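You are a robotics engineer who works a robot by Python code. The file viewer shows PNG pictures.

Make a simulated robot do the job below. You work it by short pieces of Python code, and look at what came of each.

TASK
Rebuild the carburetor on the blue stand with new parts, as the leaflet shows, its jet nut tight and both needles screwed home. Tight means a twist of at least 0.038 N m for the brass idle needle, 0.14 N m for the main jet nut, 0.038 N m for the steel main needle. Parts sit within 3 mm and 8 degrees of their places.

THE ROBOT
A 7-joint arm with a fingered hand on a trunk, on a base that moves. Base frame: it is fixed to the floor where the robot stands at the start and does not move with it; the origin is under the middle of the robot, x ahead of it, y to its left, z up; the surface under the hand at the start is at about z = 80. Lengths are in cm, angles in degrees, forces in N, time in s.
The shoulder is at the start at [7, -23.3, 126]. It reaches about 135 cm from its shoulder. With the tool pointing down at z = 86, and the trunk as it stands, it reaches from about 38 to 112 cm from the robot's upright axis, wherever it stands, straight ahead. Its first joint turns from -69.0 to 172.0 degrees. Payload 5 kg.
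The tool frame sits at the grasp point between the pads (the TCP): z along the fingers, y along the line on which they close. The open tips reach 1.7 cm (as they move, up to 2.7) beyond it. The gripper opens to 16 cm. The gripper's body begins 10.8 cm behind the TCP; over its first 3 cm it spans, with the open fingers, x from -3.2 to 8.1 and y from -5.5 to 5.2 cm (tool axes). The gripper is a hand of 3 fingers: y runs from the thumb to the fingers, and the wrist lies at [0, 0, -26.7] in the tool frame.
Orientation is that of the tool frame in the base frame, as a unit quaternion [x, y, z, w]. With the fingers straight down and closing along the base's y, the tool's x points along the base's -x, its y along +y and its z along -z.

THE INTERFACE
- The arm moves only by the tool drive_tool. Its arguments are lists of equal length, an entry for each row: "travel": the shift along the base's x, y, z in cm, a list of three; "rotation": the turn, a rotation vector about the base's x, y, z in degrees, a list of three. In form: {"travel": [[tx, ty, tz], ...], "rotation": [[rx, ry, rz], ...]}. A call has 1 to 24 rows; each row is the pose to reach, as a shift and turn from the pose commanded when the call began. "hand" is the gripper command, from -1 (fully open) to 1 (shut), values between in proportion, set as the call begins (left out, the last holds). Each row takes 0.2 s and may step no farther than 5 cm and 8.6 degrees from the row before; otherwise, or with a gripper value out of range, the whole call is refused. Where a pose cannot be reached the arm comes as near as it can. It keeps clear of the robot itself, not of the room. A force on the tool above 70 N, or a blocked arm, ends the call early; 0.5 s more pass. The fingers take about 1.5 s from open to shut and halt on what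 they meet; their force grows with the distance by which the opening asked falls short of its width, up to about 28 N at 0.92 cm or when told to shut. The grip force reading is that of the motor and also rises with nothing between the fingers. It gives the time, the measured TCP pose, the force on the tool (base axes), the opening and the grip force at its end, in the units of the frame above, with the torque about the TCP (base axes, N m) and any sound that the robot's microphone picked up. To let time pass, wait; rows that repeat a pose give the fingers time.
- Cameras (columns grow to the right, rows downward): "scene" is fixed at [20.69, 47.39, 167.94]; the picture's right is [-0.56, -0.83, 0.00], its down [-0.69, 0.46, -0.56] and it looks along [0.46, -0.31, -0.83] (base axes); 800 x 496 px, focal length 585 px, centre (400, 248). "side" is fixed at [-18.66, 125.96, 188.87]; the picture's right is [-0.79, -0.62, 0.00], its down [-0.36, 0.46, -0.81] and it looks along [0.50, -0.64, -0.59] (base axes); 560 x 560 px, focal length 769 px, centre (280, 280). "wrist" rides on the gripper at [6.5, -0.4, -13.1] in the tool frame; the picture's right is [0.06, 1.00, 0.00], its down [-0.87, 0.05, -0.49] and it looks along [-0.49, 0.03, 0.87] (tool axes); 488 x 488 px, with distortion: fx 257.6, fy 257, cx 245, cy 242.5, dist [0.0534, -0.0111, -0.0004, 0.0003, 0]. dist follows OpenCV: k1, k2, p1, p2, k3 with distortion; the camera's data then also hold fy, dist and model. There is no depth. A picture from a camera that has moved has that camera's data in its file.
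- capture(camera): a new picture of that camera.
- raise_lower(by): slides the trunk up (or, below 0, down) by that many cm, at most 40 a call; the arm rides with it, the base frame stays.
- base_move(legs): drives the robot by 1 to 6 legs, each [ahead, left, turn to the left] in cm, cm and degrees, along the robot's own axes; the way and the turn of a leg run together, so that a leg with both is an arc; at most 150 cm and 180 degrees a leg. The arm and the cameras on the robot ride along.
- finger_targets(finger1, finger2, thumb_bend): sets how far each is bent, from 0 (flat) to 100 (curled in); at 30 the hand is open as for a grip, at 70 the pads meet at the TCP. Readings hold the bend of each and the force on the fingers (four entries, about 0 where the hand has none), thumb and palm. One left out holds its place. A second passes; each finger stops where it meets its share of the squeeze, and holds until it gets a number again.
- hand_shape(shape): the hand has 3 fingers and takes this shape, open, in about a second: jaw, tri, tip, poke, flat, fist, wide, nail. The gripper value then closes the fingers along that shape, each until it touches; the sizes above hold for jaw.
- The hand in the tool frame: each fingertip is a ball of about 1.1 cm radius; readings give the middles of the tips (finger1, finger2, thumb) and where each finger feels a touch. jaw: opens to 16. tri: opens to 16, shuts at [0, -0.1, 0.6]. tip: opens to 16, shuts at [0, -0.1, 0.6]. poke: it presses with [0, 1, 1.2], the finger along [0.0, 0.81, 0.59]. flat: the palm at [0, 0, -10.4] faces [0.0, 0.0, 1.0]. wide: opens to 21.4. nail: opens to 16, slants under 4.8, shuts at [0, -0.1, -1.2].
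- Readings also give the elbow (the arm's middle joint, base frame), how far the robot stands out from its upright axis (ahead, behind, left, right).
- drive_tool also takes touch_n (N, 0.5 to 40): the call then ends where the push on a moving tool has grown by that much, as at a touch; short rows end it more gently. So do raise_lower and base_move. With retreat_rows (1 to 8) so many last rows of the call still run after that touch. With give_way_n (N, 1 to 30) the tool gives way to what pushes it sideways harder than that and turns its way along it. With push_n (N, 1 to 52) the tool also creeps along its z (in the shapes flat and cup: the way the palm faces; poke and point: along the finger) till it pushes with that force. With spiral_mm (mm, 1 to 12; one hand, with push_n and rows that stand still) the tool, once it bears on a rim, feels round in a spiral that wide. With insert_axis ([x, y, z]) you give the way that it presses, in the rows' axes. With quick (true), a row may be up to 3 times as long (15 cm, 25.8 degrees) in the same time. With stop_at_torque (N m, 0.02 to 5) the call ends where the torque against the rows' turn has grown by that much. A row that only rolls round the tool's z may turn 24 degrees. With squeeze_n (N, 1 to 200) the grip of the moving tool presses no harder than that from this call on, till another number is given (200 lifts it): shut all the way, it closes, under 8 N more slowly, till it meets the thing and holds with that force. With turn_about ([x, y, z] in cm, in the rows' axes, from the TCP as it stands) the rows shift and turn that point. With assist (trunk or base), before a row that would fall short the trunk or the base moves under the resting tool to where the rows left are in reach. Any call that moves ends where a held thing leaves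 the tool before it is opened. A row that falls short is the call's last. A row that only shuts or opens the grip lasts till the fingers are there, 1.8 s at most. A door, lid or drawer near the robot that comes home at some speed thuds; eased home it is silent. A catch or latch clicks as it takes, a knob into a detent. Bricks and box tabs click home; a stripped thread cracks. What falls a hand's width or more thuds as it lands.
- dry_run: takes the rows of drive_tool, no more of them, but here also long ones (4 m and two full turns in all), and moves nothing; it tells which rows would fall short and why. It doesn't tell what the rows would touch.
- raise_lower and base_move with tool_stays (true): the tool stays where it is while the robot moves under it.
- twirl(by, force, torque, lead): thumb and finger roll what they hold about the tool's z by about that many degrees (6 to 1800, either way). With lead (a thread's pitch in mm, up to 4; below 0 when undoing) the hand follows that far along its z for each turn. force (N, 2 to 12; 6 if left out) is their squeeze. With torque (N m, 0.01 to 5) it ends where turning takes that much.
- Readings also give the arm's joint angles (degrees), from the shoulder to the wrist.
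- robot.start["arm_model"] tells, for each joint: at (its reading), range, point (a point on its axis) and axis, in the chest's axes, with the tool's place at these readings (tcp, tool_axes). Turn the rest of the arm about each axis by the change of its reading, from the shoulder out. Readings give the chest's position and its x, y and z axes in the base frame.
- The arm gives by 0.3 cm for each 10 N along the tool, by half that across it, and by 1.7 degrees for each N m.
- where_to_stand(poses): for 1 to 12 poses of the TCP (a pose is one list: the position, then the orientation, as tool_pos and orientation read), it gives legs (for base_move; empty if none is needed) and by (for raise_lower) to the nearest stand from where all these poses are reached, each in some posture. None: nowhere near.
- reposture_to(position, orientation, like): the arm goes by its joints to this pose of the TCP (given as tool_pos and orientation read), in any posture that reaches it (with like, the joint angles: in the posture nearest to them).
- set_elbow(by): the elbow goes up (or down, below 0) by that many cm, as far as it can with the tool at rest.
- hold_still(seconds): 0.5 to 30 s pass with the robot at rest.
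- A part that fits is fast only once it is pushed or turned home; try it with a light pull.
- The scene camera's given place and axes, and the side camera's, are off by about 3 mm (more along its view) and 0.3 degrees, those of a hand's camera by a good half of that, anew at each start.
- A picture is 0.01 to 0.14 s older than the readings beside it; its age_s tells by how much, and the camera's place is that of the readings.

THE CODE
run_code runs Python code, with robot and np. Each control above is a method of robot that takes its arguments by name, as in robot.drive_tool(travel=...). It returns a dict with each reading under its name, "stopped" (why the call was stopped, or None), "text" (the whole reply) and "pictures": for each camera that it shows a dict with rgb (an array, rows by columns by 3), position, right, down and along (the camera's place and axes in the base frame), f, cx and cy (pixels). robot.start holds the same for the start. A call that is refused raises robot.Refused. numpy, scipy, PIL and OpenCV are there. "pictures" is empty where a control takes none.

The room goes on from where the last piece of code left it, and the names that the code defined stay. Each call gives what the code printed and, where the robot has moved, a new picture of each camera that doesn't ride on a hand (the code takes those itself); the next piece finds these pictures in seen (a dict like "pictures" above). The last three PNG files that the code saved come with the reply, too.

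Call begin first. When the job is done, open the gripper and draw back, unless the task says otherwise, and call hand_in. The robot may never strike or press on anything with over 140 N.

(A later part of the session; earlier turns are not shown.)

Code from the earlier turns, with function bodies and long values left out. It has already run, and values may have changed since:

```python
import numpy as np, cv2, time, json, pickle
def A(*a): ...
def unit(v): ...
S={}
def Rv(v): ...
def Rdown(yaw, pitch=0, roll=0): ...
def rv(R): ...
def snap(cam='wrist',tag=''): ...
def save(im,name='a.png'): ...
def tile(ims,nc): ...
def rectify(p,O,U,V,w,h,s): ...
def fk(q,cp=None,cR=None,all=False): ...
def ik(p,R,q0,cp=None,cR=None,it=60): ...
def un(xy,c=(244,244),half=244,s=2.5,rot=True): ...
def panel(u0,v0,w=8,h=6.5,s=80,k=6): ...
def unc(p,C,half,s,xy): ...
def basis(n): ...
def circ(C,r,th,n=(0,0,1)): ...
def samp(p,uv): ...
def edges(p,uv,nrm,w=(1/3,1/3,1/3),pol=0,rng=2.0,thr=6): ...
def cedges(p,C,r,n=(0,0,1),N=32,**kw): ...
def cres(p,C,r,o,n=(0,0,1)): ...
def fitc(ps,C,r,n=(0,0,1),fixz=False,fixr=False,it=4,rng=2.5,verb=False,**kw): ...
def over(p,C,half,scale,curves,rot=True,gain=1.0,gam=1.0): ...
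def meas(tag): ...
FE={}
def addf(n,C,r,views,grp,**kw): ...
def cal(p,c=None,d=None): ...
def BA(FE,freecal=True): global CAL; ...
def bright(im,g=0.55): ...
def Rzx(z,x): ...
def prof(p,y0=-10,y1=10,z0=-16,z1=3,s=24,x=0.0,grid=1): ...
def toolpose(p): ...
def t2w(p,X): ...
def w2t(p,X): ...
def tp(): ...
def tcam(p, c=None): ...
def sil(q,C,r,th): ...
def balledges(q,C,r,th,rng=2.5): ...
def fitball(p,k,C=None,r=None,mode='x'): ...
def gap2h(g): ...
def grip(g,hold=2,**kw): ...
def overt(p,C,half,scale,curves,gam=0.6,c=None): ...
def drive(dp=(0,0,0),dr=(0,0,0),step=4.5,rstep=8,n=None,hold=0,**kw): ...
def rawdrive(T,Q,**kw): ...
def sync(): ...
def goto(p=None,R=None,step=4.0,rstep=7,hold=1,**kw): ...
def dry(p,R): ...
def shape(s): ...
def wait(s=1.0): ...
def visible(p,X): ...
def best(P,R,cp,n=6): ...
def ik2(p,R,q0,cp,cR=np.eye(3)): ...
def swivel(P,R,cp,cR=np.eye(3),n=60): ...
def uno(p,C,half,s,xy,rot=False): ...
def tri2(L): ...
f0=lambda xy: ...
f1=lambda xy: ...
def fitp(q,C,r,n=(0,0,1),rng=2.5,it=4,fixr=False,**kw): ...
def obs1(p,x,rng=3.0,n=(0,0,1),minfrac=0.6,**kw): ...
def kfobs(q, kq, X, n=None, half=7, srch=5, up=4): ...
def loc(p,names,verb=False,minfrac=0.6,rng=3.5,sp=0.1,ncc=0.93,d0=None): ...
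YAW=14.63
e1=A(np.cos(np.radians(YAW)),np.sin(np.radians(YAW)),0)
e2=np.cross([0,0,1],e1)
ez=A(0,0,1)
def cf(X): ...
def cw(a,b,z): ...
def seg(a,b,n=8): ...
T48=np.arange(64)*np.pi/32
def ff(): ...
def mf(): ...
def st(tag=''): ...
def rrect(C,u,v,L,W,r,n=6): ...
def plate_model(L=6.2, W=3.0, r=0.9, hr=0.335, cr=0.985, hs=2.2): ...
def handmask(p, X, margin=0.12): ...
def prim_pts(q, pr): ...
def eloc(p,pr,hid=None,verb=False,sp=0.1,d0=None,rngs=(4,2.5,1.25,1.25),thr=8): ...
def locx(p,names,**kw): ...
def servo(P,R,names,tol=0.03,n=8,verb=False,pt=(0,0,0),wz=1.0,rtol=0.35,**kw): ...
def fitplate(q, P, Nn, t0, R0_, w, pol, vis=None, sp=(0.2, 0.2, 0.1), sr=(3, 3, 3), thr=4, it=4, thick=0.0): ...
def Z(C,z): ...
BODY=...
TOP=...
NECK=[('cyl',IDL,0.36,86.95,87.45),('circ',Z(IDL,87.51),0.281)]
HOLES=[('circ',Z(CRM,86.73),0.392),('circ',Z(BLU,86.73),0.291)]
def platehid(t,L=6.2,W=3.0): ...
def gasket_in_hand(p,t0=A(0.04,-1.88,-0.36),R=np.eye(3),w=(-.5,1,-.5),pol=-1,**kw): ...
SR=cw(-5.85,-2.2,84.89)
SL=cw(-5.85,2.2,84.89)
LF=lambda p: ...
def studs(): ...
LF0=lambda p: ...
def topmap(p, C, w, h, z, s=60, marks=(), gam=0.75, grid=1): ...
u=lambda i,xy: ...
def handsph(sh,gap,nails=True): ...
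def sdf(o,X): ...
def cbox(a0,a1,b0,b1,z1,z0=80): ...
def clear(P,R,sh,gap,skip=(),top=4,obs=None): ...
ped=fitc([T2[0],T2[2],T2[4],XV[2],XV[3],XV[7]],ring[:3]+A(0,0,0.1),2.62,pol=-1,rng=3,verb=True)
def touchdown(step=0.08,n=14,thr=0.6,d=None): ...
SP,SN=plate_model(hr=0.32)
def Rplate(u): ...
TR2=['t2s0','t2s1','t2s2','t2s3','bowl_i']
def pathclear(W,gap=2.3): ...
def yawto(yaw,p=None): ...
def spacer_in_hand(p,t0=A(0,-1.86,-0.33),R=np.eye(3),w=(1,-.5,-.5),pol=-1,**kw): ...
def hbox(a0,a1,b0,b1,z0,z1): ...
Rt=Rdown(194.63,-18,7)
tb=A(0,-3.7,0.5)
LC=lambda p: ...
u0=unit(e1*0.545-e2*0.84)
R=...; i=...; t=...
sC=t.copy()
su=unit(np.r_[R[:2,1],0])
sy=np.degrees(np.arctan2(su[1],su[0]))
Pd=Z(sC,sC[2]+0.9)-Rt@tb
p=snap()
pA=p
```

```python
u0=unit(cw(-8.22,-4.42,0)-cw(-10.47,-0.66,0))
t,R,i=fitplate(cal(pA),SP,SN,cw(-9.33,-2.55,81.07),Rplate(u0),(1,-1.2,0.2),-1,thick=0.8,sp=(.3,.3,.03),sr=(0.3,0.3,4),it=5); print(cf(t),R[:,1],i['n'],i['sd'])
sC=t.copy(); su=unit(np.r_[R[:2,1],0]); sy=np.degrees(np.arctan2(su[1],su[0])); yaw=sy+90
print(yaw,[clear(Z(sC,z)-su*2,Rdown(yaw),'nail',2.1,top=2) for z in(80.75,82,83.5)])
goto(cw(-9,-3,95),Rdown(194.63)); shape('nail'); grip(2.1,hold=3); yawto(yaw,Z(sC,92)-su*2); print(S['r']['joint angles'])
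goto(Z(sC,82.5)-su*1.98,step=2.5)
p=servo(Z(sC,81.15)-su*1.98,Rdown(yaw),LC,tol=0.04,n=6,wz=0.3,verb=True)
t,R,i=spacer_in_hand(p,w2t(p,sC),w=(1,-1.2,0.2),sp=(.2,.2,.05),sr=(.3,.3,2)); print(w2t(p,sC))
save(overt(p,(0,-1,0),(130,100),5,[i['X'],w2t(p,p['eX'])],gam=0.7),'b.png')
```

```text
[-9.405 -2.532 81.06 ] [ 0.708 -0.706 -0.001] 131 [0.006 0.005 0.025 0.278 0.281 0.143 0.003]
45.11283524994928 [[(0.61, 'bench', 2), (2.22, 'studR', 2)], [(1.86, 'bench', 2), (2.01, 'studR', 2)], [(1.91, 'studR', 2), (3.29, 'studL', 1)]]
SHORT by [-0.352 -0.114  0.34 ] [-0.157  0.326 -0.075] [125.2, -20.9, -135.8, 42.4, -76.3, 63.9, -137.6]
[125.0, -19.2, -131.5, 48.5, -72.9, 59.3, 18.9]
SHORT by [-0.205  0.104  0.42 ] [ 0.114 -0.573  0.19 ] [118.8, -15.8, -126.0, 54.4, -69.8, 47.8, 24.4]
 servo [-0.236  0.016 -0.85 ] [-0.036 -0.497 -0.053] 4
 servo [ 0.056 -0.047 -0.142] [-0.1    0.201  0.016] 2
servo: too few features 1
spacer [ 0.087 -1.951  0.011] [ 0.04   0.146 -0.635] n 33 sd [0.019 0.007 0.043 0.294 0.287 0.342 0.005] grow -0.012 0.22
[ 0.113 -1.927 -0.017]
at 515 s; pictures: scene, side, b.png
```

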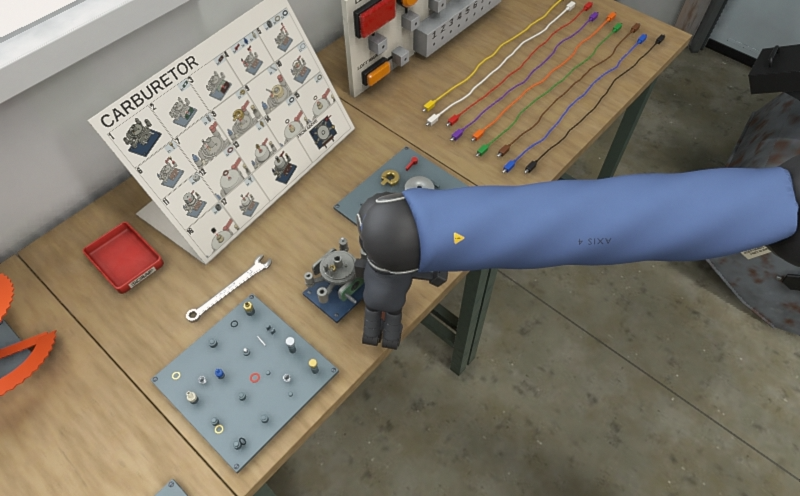

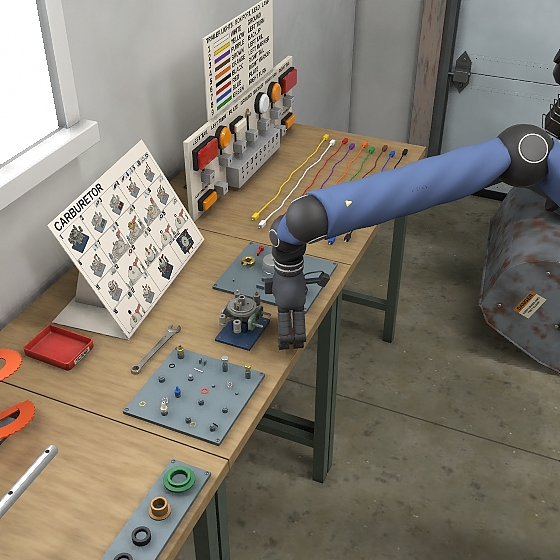

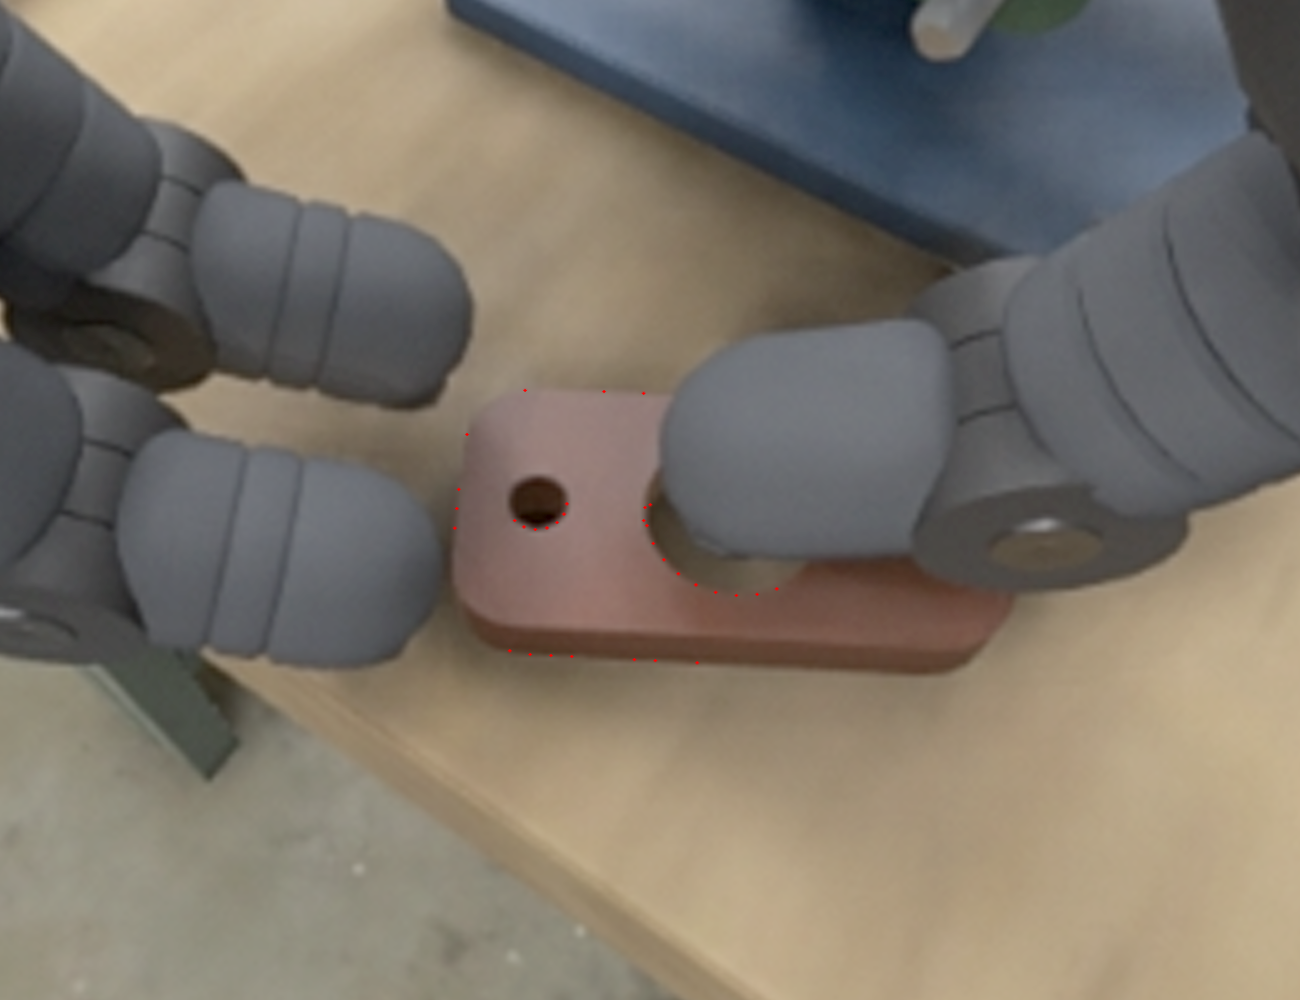

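```python
for k in range(3):
    t,R,i=spacer_in_hand(p,t,R,w=None,pol=0,sp=(.2,.2,.06),sr=(.3,.3,2),thr=8)
    e=t-A(0,-1.98,t[2])
    if np.linalg.norm(e)<0.04: break
    drive(S['cR']@e*0.8,hold=1); p=snap()
print(touchdown(0.06,12,0.4)); st()
p=snap(); t,R,i=spacer_in_hand(p,A(0,-1.98,-0.33),R,w=None,pol=0,sp=(.2,.2,.06),sr=(.3,.3,2),thr=8)
```

```text
spacer [ 0.035 -1.948  0.139] [-0.006  0.177 -0.647] n 64 sd [0.016 0.005 0.039 0.276 0.268 0.156 0.004] grow 0.003 0.13
spacer [ 0.015 -1.958  0.215] [-0.171  0.093 -0.562] n 64 sd [0.015 0.005 0.035 0.277 0.265 0.152 0.003] grow 0.005 0.11
True
 z 80.6 gap 2.0 gf 0.0 ff [0.0, 0.1, 0.1, 0.0, 0.9, 0.0] F [-0.7, -0.2, 1.6] T [0.01, -0.03, -0.05] tips [[1.5, 2.06, -1.21], [-1.48, 2.07, -1.2], [-0.01, -2.24, -1.27]]  {'touch': [None, None, [-0.04, -3.03, -0.32]]}
spacer [-0.01  -2.009 -0.294] [-0.319  0.006 -0.685] n 61 sd [0.015 0.005 0.033 0.277 0.261 0.154 0.004] grow 0.012 0.12
at 521 s; pictures: scene, side
```

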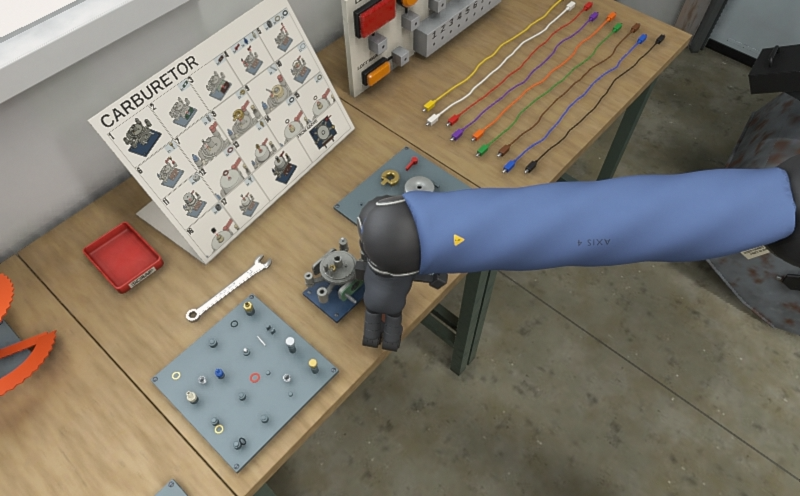

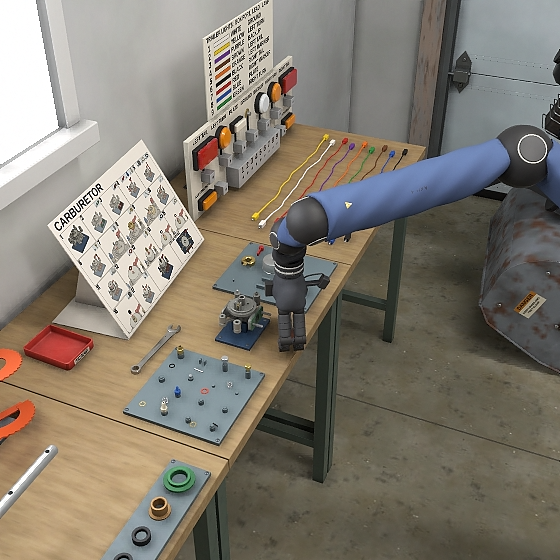

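```python
r=drive(hand=1,squeeze_n=5,push_n=2,hold=4); st('grip')
drive((0,0,0.8),n=2,hold=1); st('lift'); p=snap(); t,R,i=spacer_in_hand(p,A(0,-1.9,-0.3),w=None,pol=0)
assert S['r']['finger_gap']>1.4
drive((0,0,2.0),step=1)
PED=Z(ped,82.07)
print(clear(Z(PED,82.55)+e2*1.9,Rdown(YAW),'nail',2.1))
goto(cw(-8.5,-9,83.5),Rdown(30),step=2); 
if S['r']['finger_gap']>1.4: goto(Z(PED,83.4)+e2*1.9,Rdown(YAW),step=2)
st(); p=snap(); t,R,i=spacer_in_hand(p,t,R,w=None,pol=0); loc(p,TR2,verb=True); print(t2w(p,t)-PED)
save(overt(p,(0,-1,0),(150,120),4.5,[i['X'],w2t(p,circ(PED,2.61,T48))],gam=0.7),'b.png')
```

```text
grip z 80.51 gap 1.58 gf 4.7 ff [1.8, 2.8, 0.1, 0.0, 7.5, 0.0] F [-0.16, -0.14, 1.16] T [0.0, 0.0, -0.01] tips [[1.53, 1.76, -1.19], [-1.54, 1.75, -1.06], [0.04, -2.01, -1.27]]  {'touch': [[1.04, 1.09, -0.2], [-1.16, 1.29, -0.22], [-0.11, -1.52, -0.21]]}
lift z 81.26 gap 1.57 gf 4.9 ff [1.8, 2.6, 0.0, 0.1, 6.0, 0.0] F [-0.8, 0.5, 0.5] T [0.01, 0.02, -0.05] tips [[1.53, 1.76, -1.19], [-1.54, 1.75, -1.06], [0.0, -2.2, -1.25]]  {'touch': [[1.14, 1.13, -0.16], [-1.2, 1.13, -0.3], [-0.08, -1.26, -0.16]]}
spacer [-0.004 -1.921 -0.262] [-0.734 -1.115 -0.7  ] n 61 sd [0.016 0.007 0.037 0.663 0.581 0.261 0.005] grow 0.016 0.13
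[(0.38, 'ped', 2), (1.76, 'tray2', 2), (2.4, 'pIDL', 1), (2.41, 'bench', 2)]
 z 83.26 gap 1.57 gf 4.7 ff [1.7, 2.4, 0.0, 0.0, 5.8, 0.0] F [-0.1, -0.6, -0.8] T [0.0, 0.02, -0.05] tips [[1.53, 1.76, -1.19], [-1.54, 1.75, -1.06], [0.06, -2.07, -1.31]]  {'touch': [[1.06, 1.07, -0.12], [-1.15, 1.23, -0.23], [-0.11, -1.29, -0.26]]}
spacer [-0.027 -1.938 -0.198] [-1.234 -1.626 -0.695] n 57 sd [0.015 0.007 0.036 0.604 0.6   0.256 0.005] grow 0.022 0.13
loc [ 0.009  0.045  0.058  0.007 -0.005 -0.038] sd [0.015 0.017 0.028] t2s0:0.03 t2s2:0.02
[ 0.013 -0.161  1.462]
at 527 s; pictures: scene, side, b.png
```

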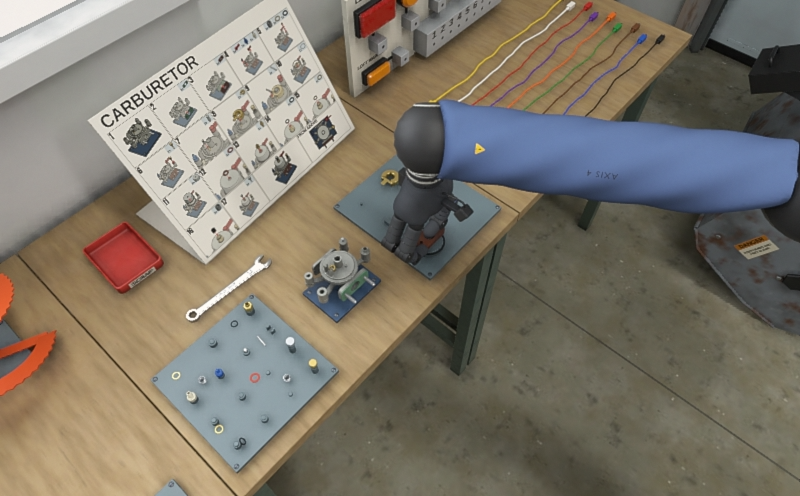

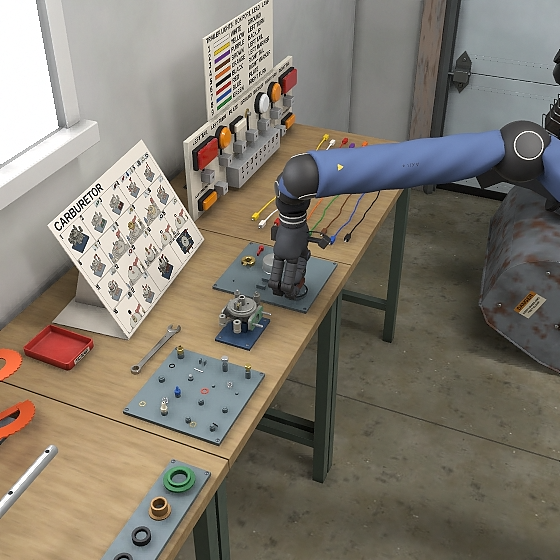

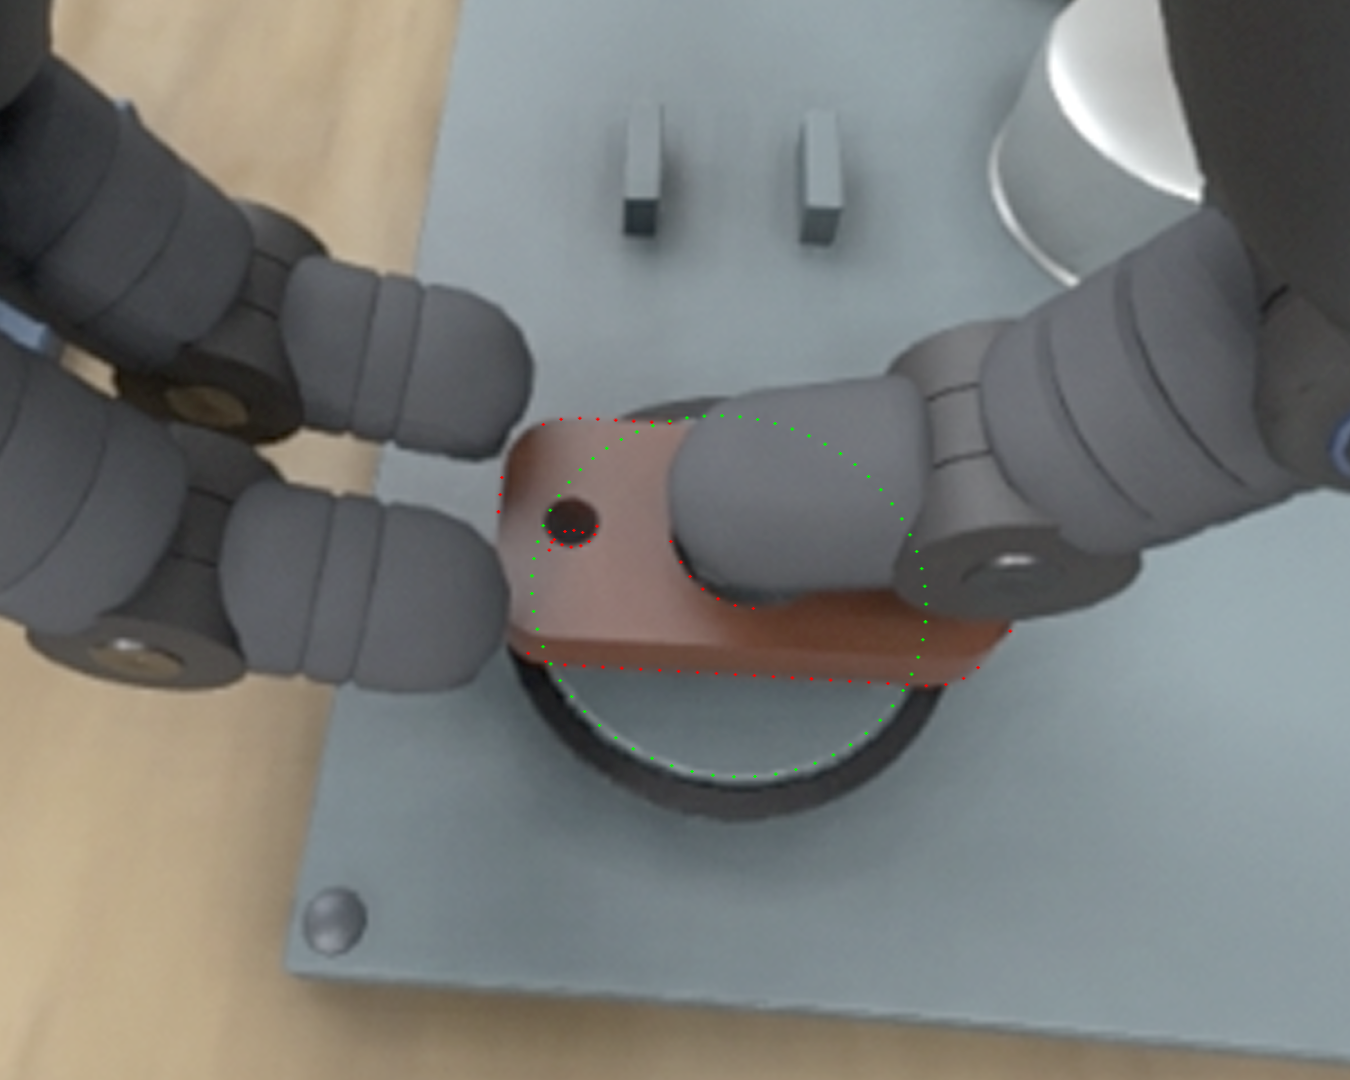

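```python
drive((0,0.16,-0.62),n=2,hold=1); st(); drive((0,0,-0.08),hold=1); st()
grip(2.1,hold=3); drive((0,0,4),step=1.3); shape('tip'); grip(7.2,hold=2)
yawto(194.63,Z(PED,89)); goto(Z(PED,86.5)); p=snap()
FE['ped']=dict(x=np.r_[PED,2.612],kw=dict(pol=-1),grp='t2',views=[])
loc(p,TR2,verb=True)
t,R,i=fitplate(cal(p),SP,SN,Z(PED,82.87),Rplate(-e2),None,0,vis=lambda X:~handmask(p,w2t(p,X)),thick=0.8,sp=(.3,.3,.08),sr=(0.3,0.3,4),it=5,thr=8); print(t-PED,R[:,1],i['n'],i['sd'])
save(over(p,PED,(130,90),5,[i['X']],gam=0.7),'b.png')
```

```text
z 82.69 gap 1.57 gf 5.2 ff [1.8, 2.4, 0.0, 0.0, 5.8, 0.0] F [-0.1, 0.1, 0.3] T [0.01, 0.01, 0.0] tips [[1.53, 1.76, -1.19], [-1.54, 1.75, -1.06], [0.06, -2.07, -1.31]]  {'touch': [[1.06, 1.06, -0.26], [-1.2, 1.24, -0.16], [-0.11, -1.37, -0.25]]}
 z 82.7 gap 1.58 gf 5.6 ff [1.9, 3.1, 0.0, 0.0, 7.1, 0.1] F [-0.2, 0.0, 2.7] T [0.04, -0.01, -0.04] tips [[1.53, 1.76, -1.19], [-1.54, 1.75, -1.06], [-0.03, -2.1, -1.2]]  {'touch': [[1.1, 1.09, -0.21], [-1.18, 1.21, -0.2], [-0.02, -1.4, -0.17]]}
loc [0.114 0.046 0.08  0.003 0.018 0.092] sd [0.021 0.02  0.012] t2s2:0.07 bowl_i:0.04
[ 0.086 -0.197  0.876] [ 0.266 -0.964 -0.004] 116 [0.007 0.004 0.022 0.248 0.257 0.14  0.003]
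at 543 s; pictures: scene, side, b.png
```

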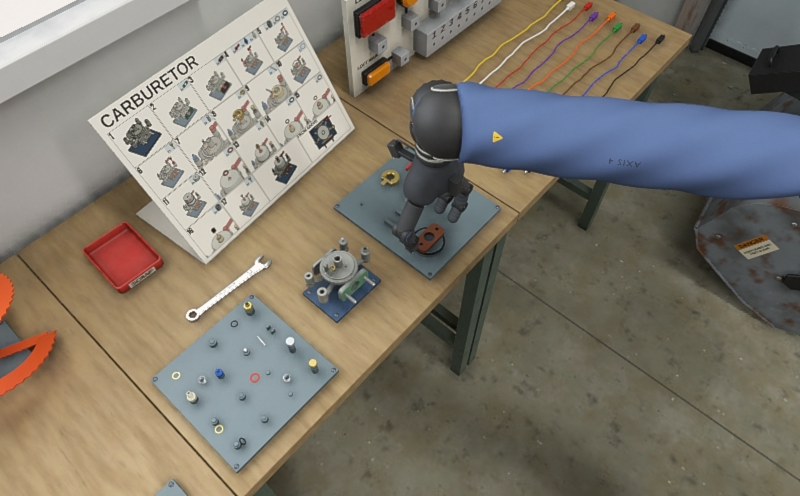

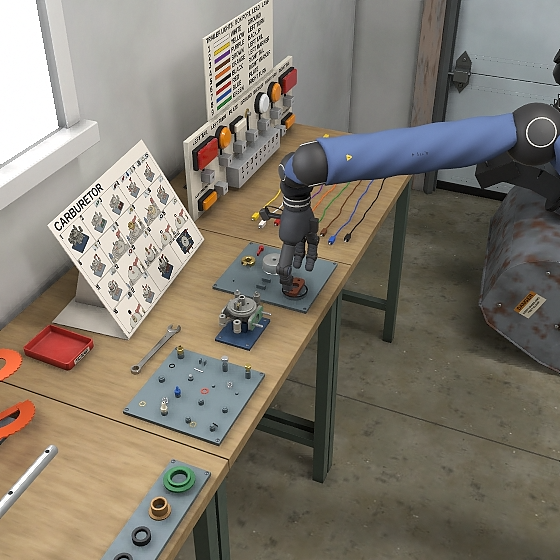

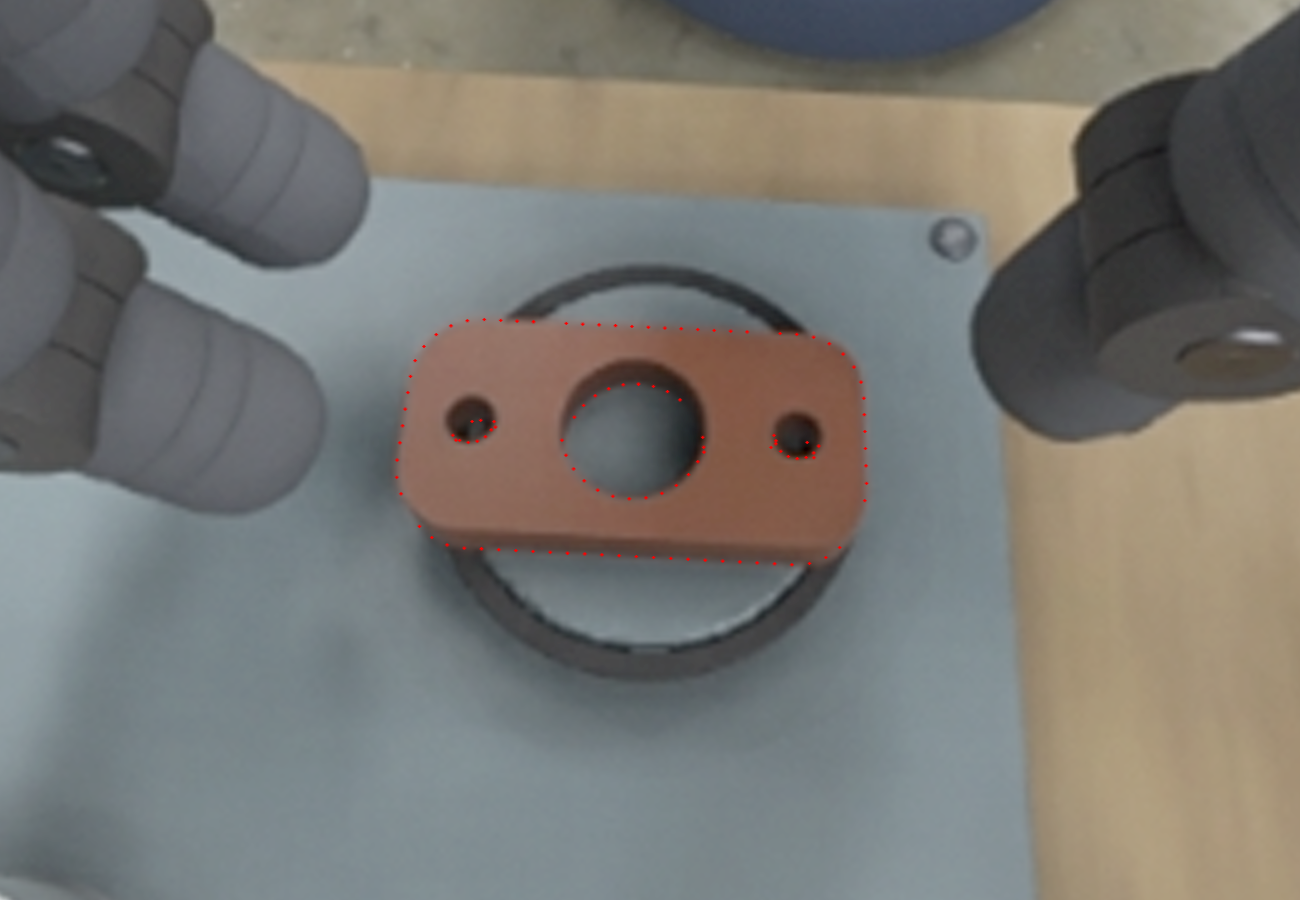

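```python
sC=t.copy(); su=unit(np.r_[R[:2,1],0]); sy=np.degrees(np.arctan2(su[1],su[0])); Rs=Rdown(sy+270)
tgt=Z(sC,82.58)-su*0.3
goto(tgt+ez*1.8-su*0.12,Rs,step=1.5)
p=servo(tgt,Rs,TR2,pt=(0,0.12,0.56),tol=0.05,n=5,verb=True); st()
r=drive(hand=1,squeeze_n=10,hold=6); st('grip'); ps0=snap()
drive((0,0,0.6),n=2,hold=2); st('lift'); ps1=snap(); wait(3); st('wait'); ps2=snap()
ims=[]
for x in(ps0,ps1,ps2):
    t,R,i=spacer_in_hand(x,A(0,0.12,0.2),w=None,pol=0); ims.append(overt(x,(0,0,0.5),(100,45),5,[i['X']],gam=0.7))
save(tile(ims,1),'b.png')
```

```text
servo [ 0.145 -0.031 -1.172] [-0.363 -0.383 -0.116] 2
 servo [-0.066 -0.022  0.041] [ 0.117  0.319 -0.222] 2
 servo [-0.072  0.085 -0.017] [0.018 0.131 0.376] 2
 servo [-0.018 -0.012  0.015] [-0.121  0.058 -0.144] 2
servo end [-0.018 -0.012  0.015] [-0.121  0.058 -0.144] it 3 n 2
 z 82.98 gap 7.18 gf 0.0 ff [0.0, 0.0, 0.1, 0.1, 0.1, 0.1] F [1.0, -0.2, 1.1] T [0.0, 0.02, -0.02] tips [[1.47, 4.53, 0.65], [-1.56, 4.65, 0.54], [0.0, -4.81, 0.51]]  
grip z 82.97 gap 5.72 gf 10.0 ff [4.3, 4.5, 0.1, 0.0, 8.8, 0.0] F [0.04, -0.05, 0.03] T [-0.02, 0.0, 0.03] tips [[1.4, 3.95, 0.6], [-1.5, 3.84, 0.6], [0.04, -4.02, 0.5]]  {'touch': [[1.47, 3.05, 0.54], [-1.47, 3.1, 0.61], [-0.06, -3.13, 0.55]]}
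lift z 83.77 gap 5.72 gf 10.4 ff [4.4, 4.5, 0.0, 0.1, 9.0, 0.0] F [0.18, 0.0, 0.23] T [0.02, 0.02, 0.0] tips [[1.4, 3.95, 0.6], [-1.5, 3.84, 0.6], [0.04, -4.02, 0.5]]  {'touch': [[1.51, 3.11, 0.55], [-1.48, 3.09, 0.66], [-0.02, -3.14, 0.47]]}
wait z 83.77 gap 5.72 gf 10.4 ff [4.4, 4.5, 0.0, 0.0, 8.9, 0.0] F [0.08, -0.01, 0.0] T [0.0, -0.03, 0.01] tips [[1.4, 3.95, 0.6], [-1.5, 3.84, 0.6], [0.04, -4.02, 0.5]]  {'touch': [[1.53, 3.17, 0.54], [-1.44, 3.14, 0.61], [0.03, -3.11, 0.42]]}
spacer [0.004 0.023 0.083] [ 1.002 -0.461  0.016] n 118 sd [0.008 0.005 0.021 0.306 0.363 0.168 0.003] grow 0.012 0.12
spacer [-0.003  0.021  0.101] [ 0.626 -0.494 -0.17 ] n 114 sd [0.009 0.005 0.022 0.32  0.383 0.176 0.003] grow 0.013 0.13
spacer [0.    0.023 0.091] [ 0.847 -0.503 -0.065] n 115 sd [0.008 0.005 0.022 0.317 0.379 0.179 0.003] grow 0.012 0.13
at 552 s; pictures: scene, side, b.png
```

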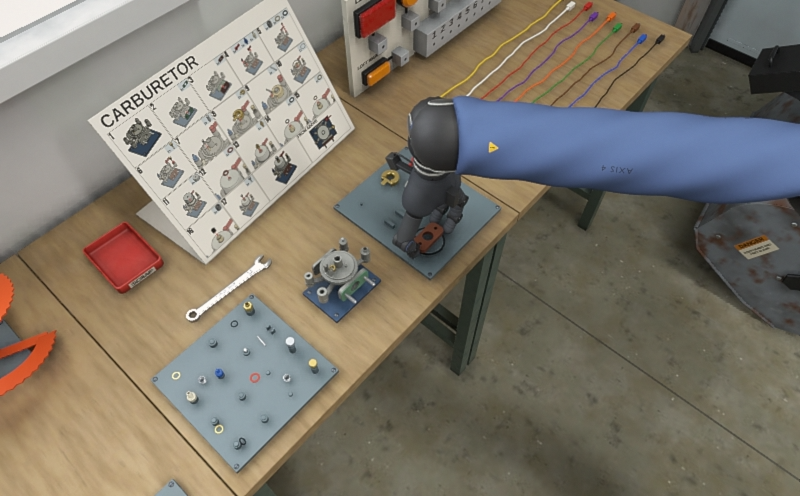

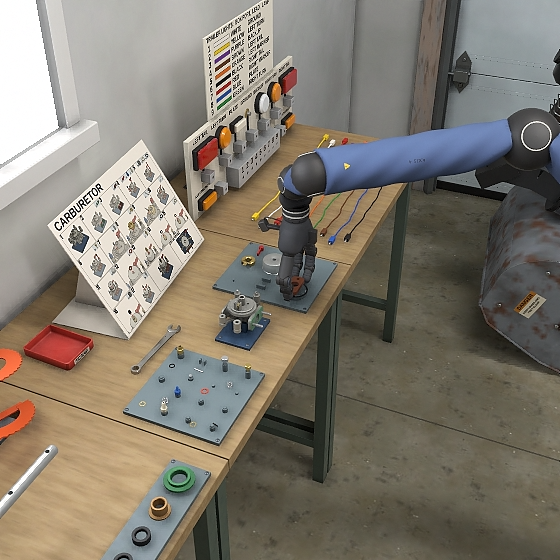

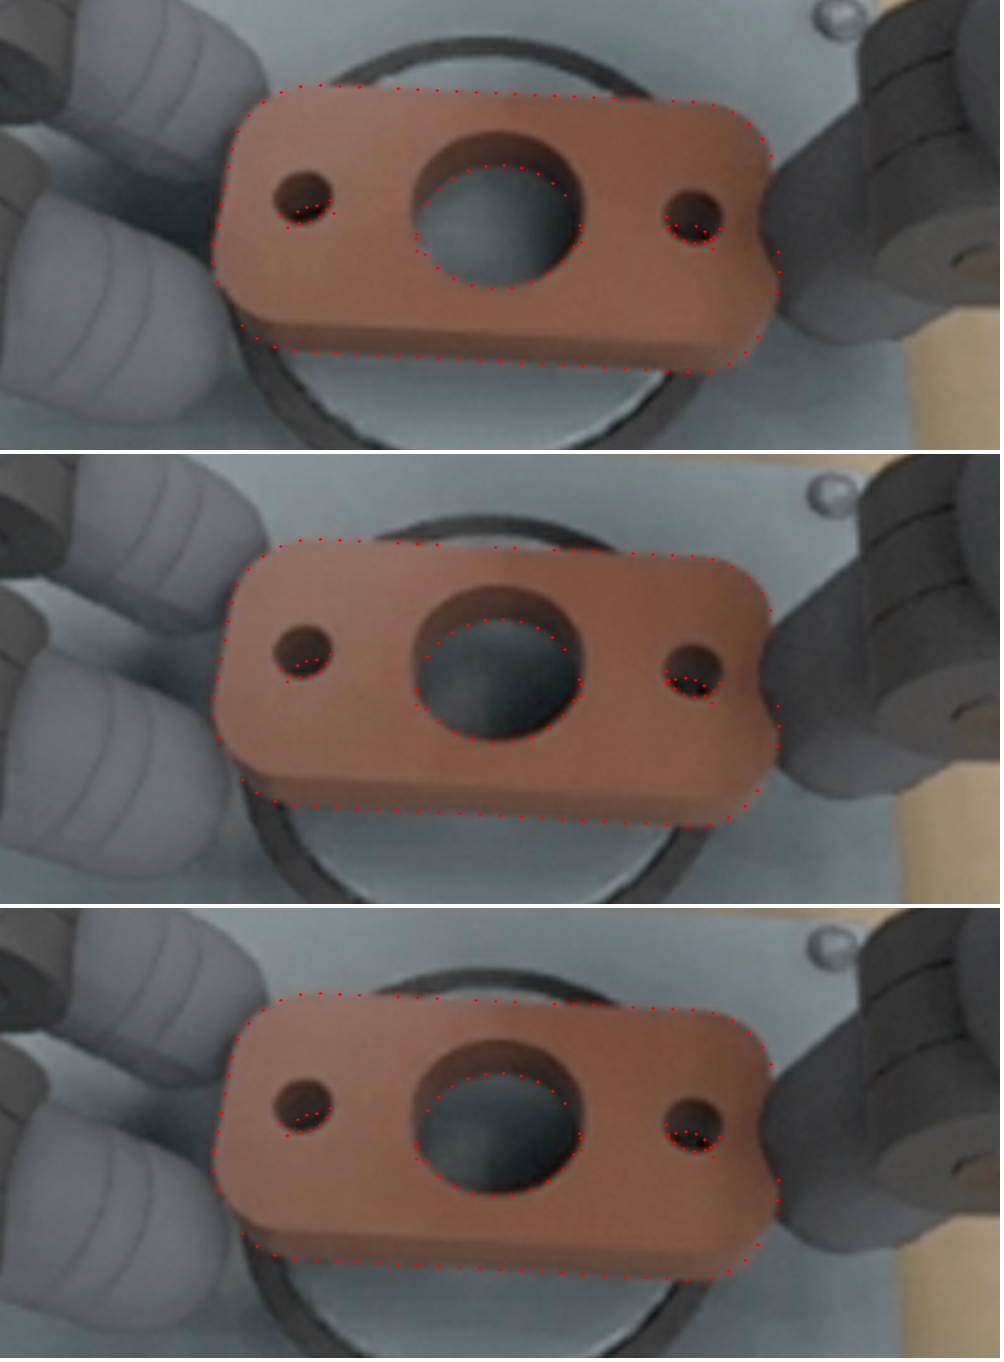

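```python
drive((0,0,6),step=2,hold=0)
goto(cw(-10,-3,90),Rdown(194.63),step=2.5)
goto(cw(-10,0,88.5),Rdown(194.63,-45),rstep=5); st()
goto(cw(-9.5,0,85.5),Rdown(194.63,-90),rstep=5); st(); print(S['r']['joint angles'])
p=snap(); t,R,i=spacer_in_hand(p,t,R,w=None,pol=0); t2,R2,i2=spacer_in_hand(p,t,R)
gt=t.copy(); LF=lambda p:eloc(p,BODY+TOP+NECK+HOLES,hid=platehid(gt+A(0.2,0,0),6.4,3.6))
Rg=Rdown(194.63,-90)@Rv(rv(R)*0.8).T
goto(cw(-7.6,0,84.88)-Rg@gt,Rg,step=1.5)
p=servo(cw(-7.0,0,84.88),Rg,LF,pt=gt,verb=True,wz=(e1,0.2),tol=0.035); st()
t,R,i=spacer_in_hand(p,t,R,w=None,pol=0)
save(over(p,cw(-5.8,0,85),(90,60),8,[studs(),t2w(p,i['X'])],gam=0.7,rot=False),'b.png')
print(w2t(p,np.array([SR,SL])),t+R@A(0,2.2,0.8),t+R@A(0,-2.2,0.8))
```

```text
z 88.38 gap 5.7 gf 10.2 ff [4.4, 4.4, 0.0, 0.1, 8.8, 0.1] F [-0.3, 0.0, -0.4] T [0.03, -0.01, 0.01] tips [[1.4, 3.95, 0.6], [-1.5, 3.84, 0.6], [0.04, -4.02, 0.5]]  {'touch': [[1.61, 3.11, 0.57], [-1.54, 3.11, 0.58], [-0.04, -3.13, 0.42]]}
 z 85.46 gap 5.73 gf 10.2 ff [4.4, 4.3, 0.0, 0.1, 8.7, 0.0] F [0.2, 0.1, -0.5] T [-0.03, 0.03, 0.02] tips [[1.4, 3.95, 0.6], [-1.5, 3.84, 0.6], [0.04, -4.02, 0.5]]  {'touch': [[1.49, 3.1, 0.62], [-1.48, 3.08, 0.59], [-0.02, -3.09, 0.59]]}
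[115.5, -7.4, -124.9, 103.1, -61.3, -73.0, -77.0]
spacer [0.003 0.044 0.159] [ 1.082 -1.788 -0.139] n 110 sd [0.009 0.005 0.022 0.336 0.526 0.186 0.003] grow 0.014 0.17
spacer [0.005 0.045 0.154] [ 0.958 -1.311 -0.106] n 111 sd [0.01  0.005 0.027 0.356 0.431 0.203 0.003] grow 0.014 0.14
 servo [0.544 0.18  0.03 ] [ 0.157 -0.175 -0.366] 25
 servo [-0.004 -0.024  0.014] [-0.34   0.088  0.123] 26
 servo [0.046 0.008 0.081] [0.334 0.093 0.042] 25
 servo [ 0.061 -0.002  0.012] [-0.203 -0.057  0.058] 26
servo end [ 0.061 -0.002  0.012] [-0.203 -0.057  0.058] it 3 n 26
 z 84.99 gap 5.73 gf 9.6 ff [4.4, 4.3, 0.0, 0.0, 8.7, 0.1] F [1.1, -0.4, 0.0] T [-0.02, 0.01, 0.03] tips [[1.4, 3.95, 0.6], [-1.5, 3.84, 0.6], [0.04, -4.02, 0.5]]  {'touch': [[1.5, 3.09, 0.56], [-1.56, 3.02, 0.61], [-0.04, -3.13, 0.52]]}
spacer [0.009 0.04  0.129] [ 1.01  -1.303  0.088] n 119 sd [0.009 0.005 0.022 0.335 0.396 0.189 0.003] grow 0.014 0.16
[[ 0.007  2.242  1.404]
 [-0.017 -2.158  1.332]] [-0.013  2.225  0.967] [-0.005 -2.174  0.89 ]
at 564 s; pictures: scene, side, b.png
```

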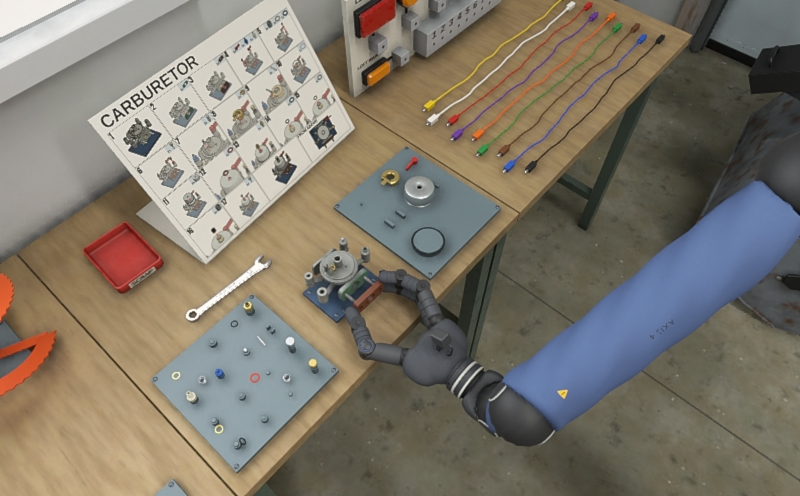

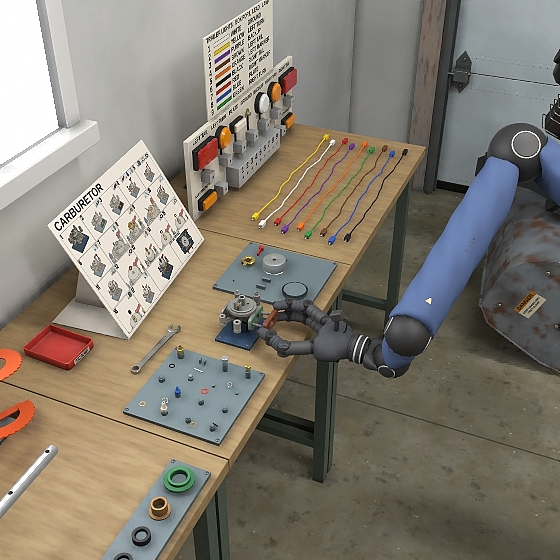

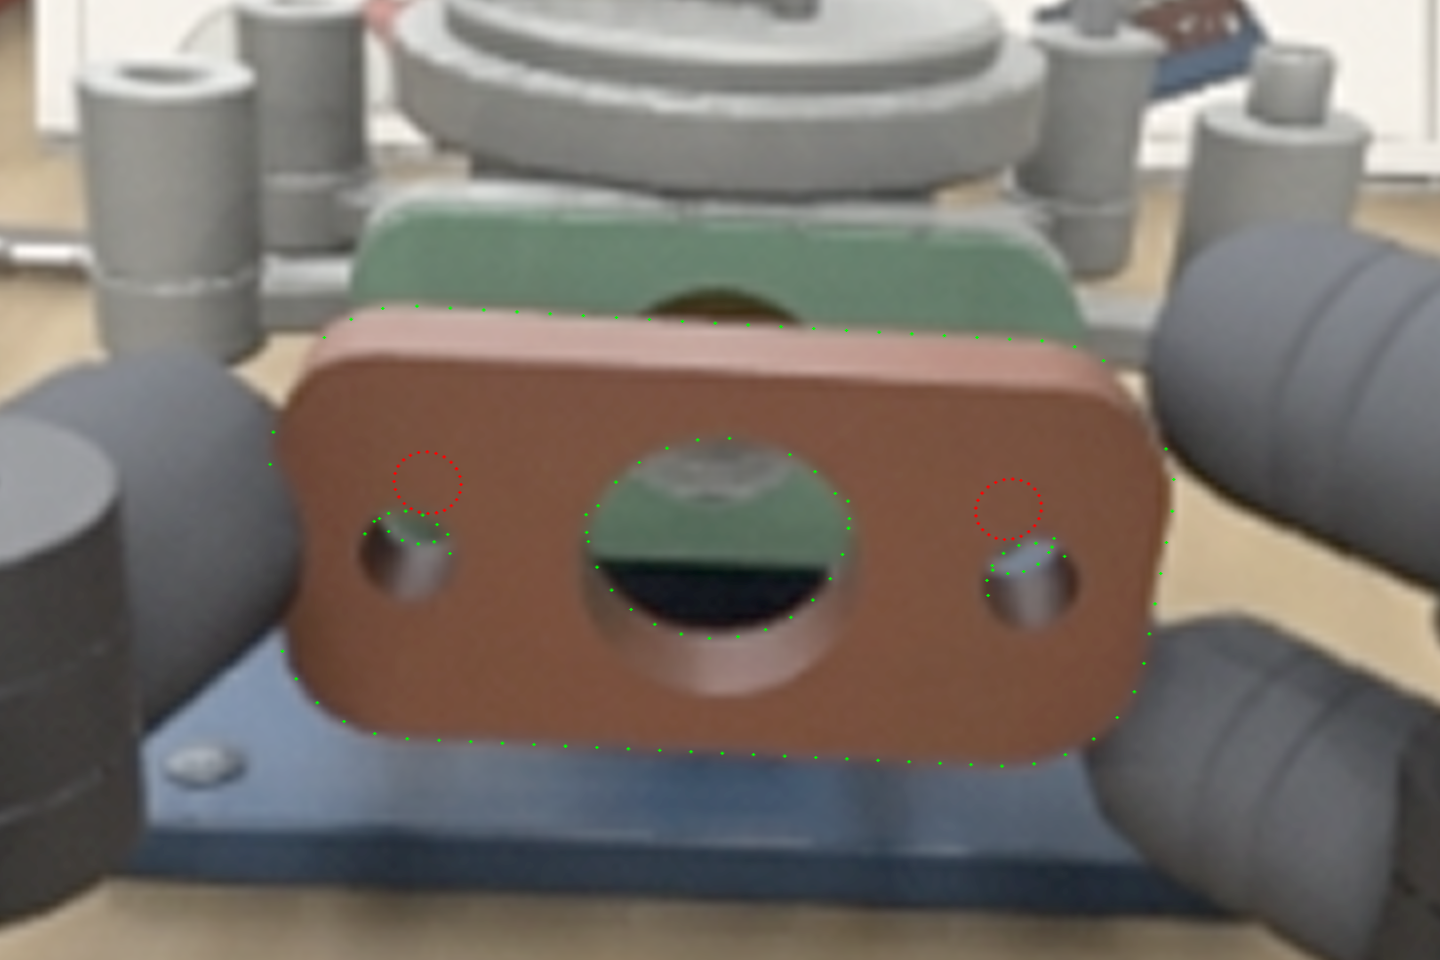

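```python
for k in range(14):
    tt,Rt_=toolpose(p); c=tt+Rt_@gt; e=cw(0,0,84.88)-c; e-=e1*(e@e1)
    a=cf(c)[0]
    if a>-4.85: break
    drive(e1*(0.16 if a<-6.3 else 0.3)+0.6*e,hold=2); p=snap(); LF(p)
    print(cf(t2w(p,gt)),ff(),mf(),S['r']['finger_gap'])
    if A(mf())@e1<-1.5: break
t,R,i=spacer_in_hand(p,t,R,w=None,pol=0)
save(over(p,cw(-5.8,0,85),(90,60),8,[studs()],gam=0.7,rot=False),'b.png')
```

```text
[-6.907 -0.012 84.852] [4.6, 4.3, 0.0, 0.0, 8.8, 0.0] [-0.12, -0.28, -0.23] 5.73
[-6.713 -0.026 84.951] [5.4, 4.1, 0.0, 0.1, 9.6, 0.0] [0.34, 0.49, -0.53] 5.71
[-6.618  0.041 84.929] [5.4, 4.1, 0.0, 0.1, 9.5, 0.0] [0.51, 0.46, -0.31] 5.71
[-6.439  0.032 84.904] [5.4, 4.2, 0.0, 0.0, 9.6, 0.0] [0.31, 0.4, -0.34] 5.71
[-6.266  0.028 84.85 ] [5.5, 4.1, 0.0, 0.0, 9.5, 0.1] [0.1, -0.31, -0.16] 5.71
[-5.943 -0.014 84.838] [5.4, 4.2, 0.0, 0.0, 9.7, 0.0] [0.45, -0.4, -0.08] 5.71
[-5.641  0.003 84.934] [5.4, 4.2, 0.0, 0.0, 9.6, 0.0] [0.04, -0.19, -0.03] 5.71
[-5.353 -0.023 84.824] [5.4, 4.3, 0.0, 0.1, 9.7, 0.0] [-0.21, 0.03, 1.19] 5.71
[-5.065 -0.009 84.883] [5.4, 4.2, 0.0, 0.0, 9.7, 0.0] [0.02, 0.37, 0.02] 5.71
[-4.776  0.014 84.922] [5.3, 4.3, 0.1, 0.1, 9.7, 0.0] [-0.2, -0.19, 0.15] 5.71
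spacer [0.039 0.003 0.199] [ 1.19  -1.595  0.056] n 100 sd [0.013 0.008 0.035 0.426 0.534 0.242 0.004] grow 0.084 0.25
at 571 s; pictures: scene, side, b.png
```

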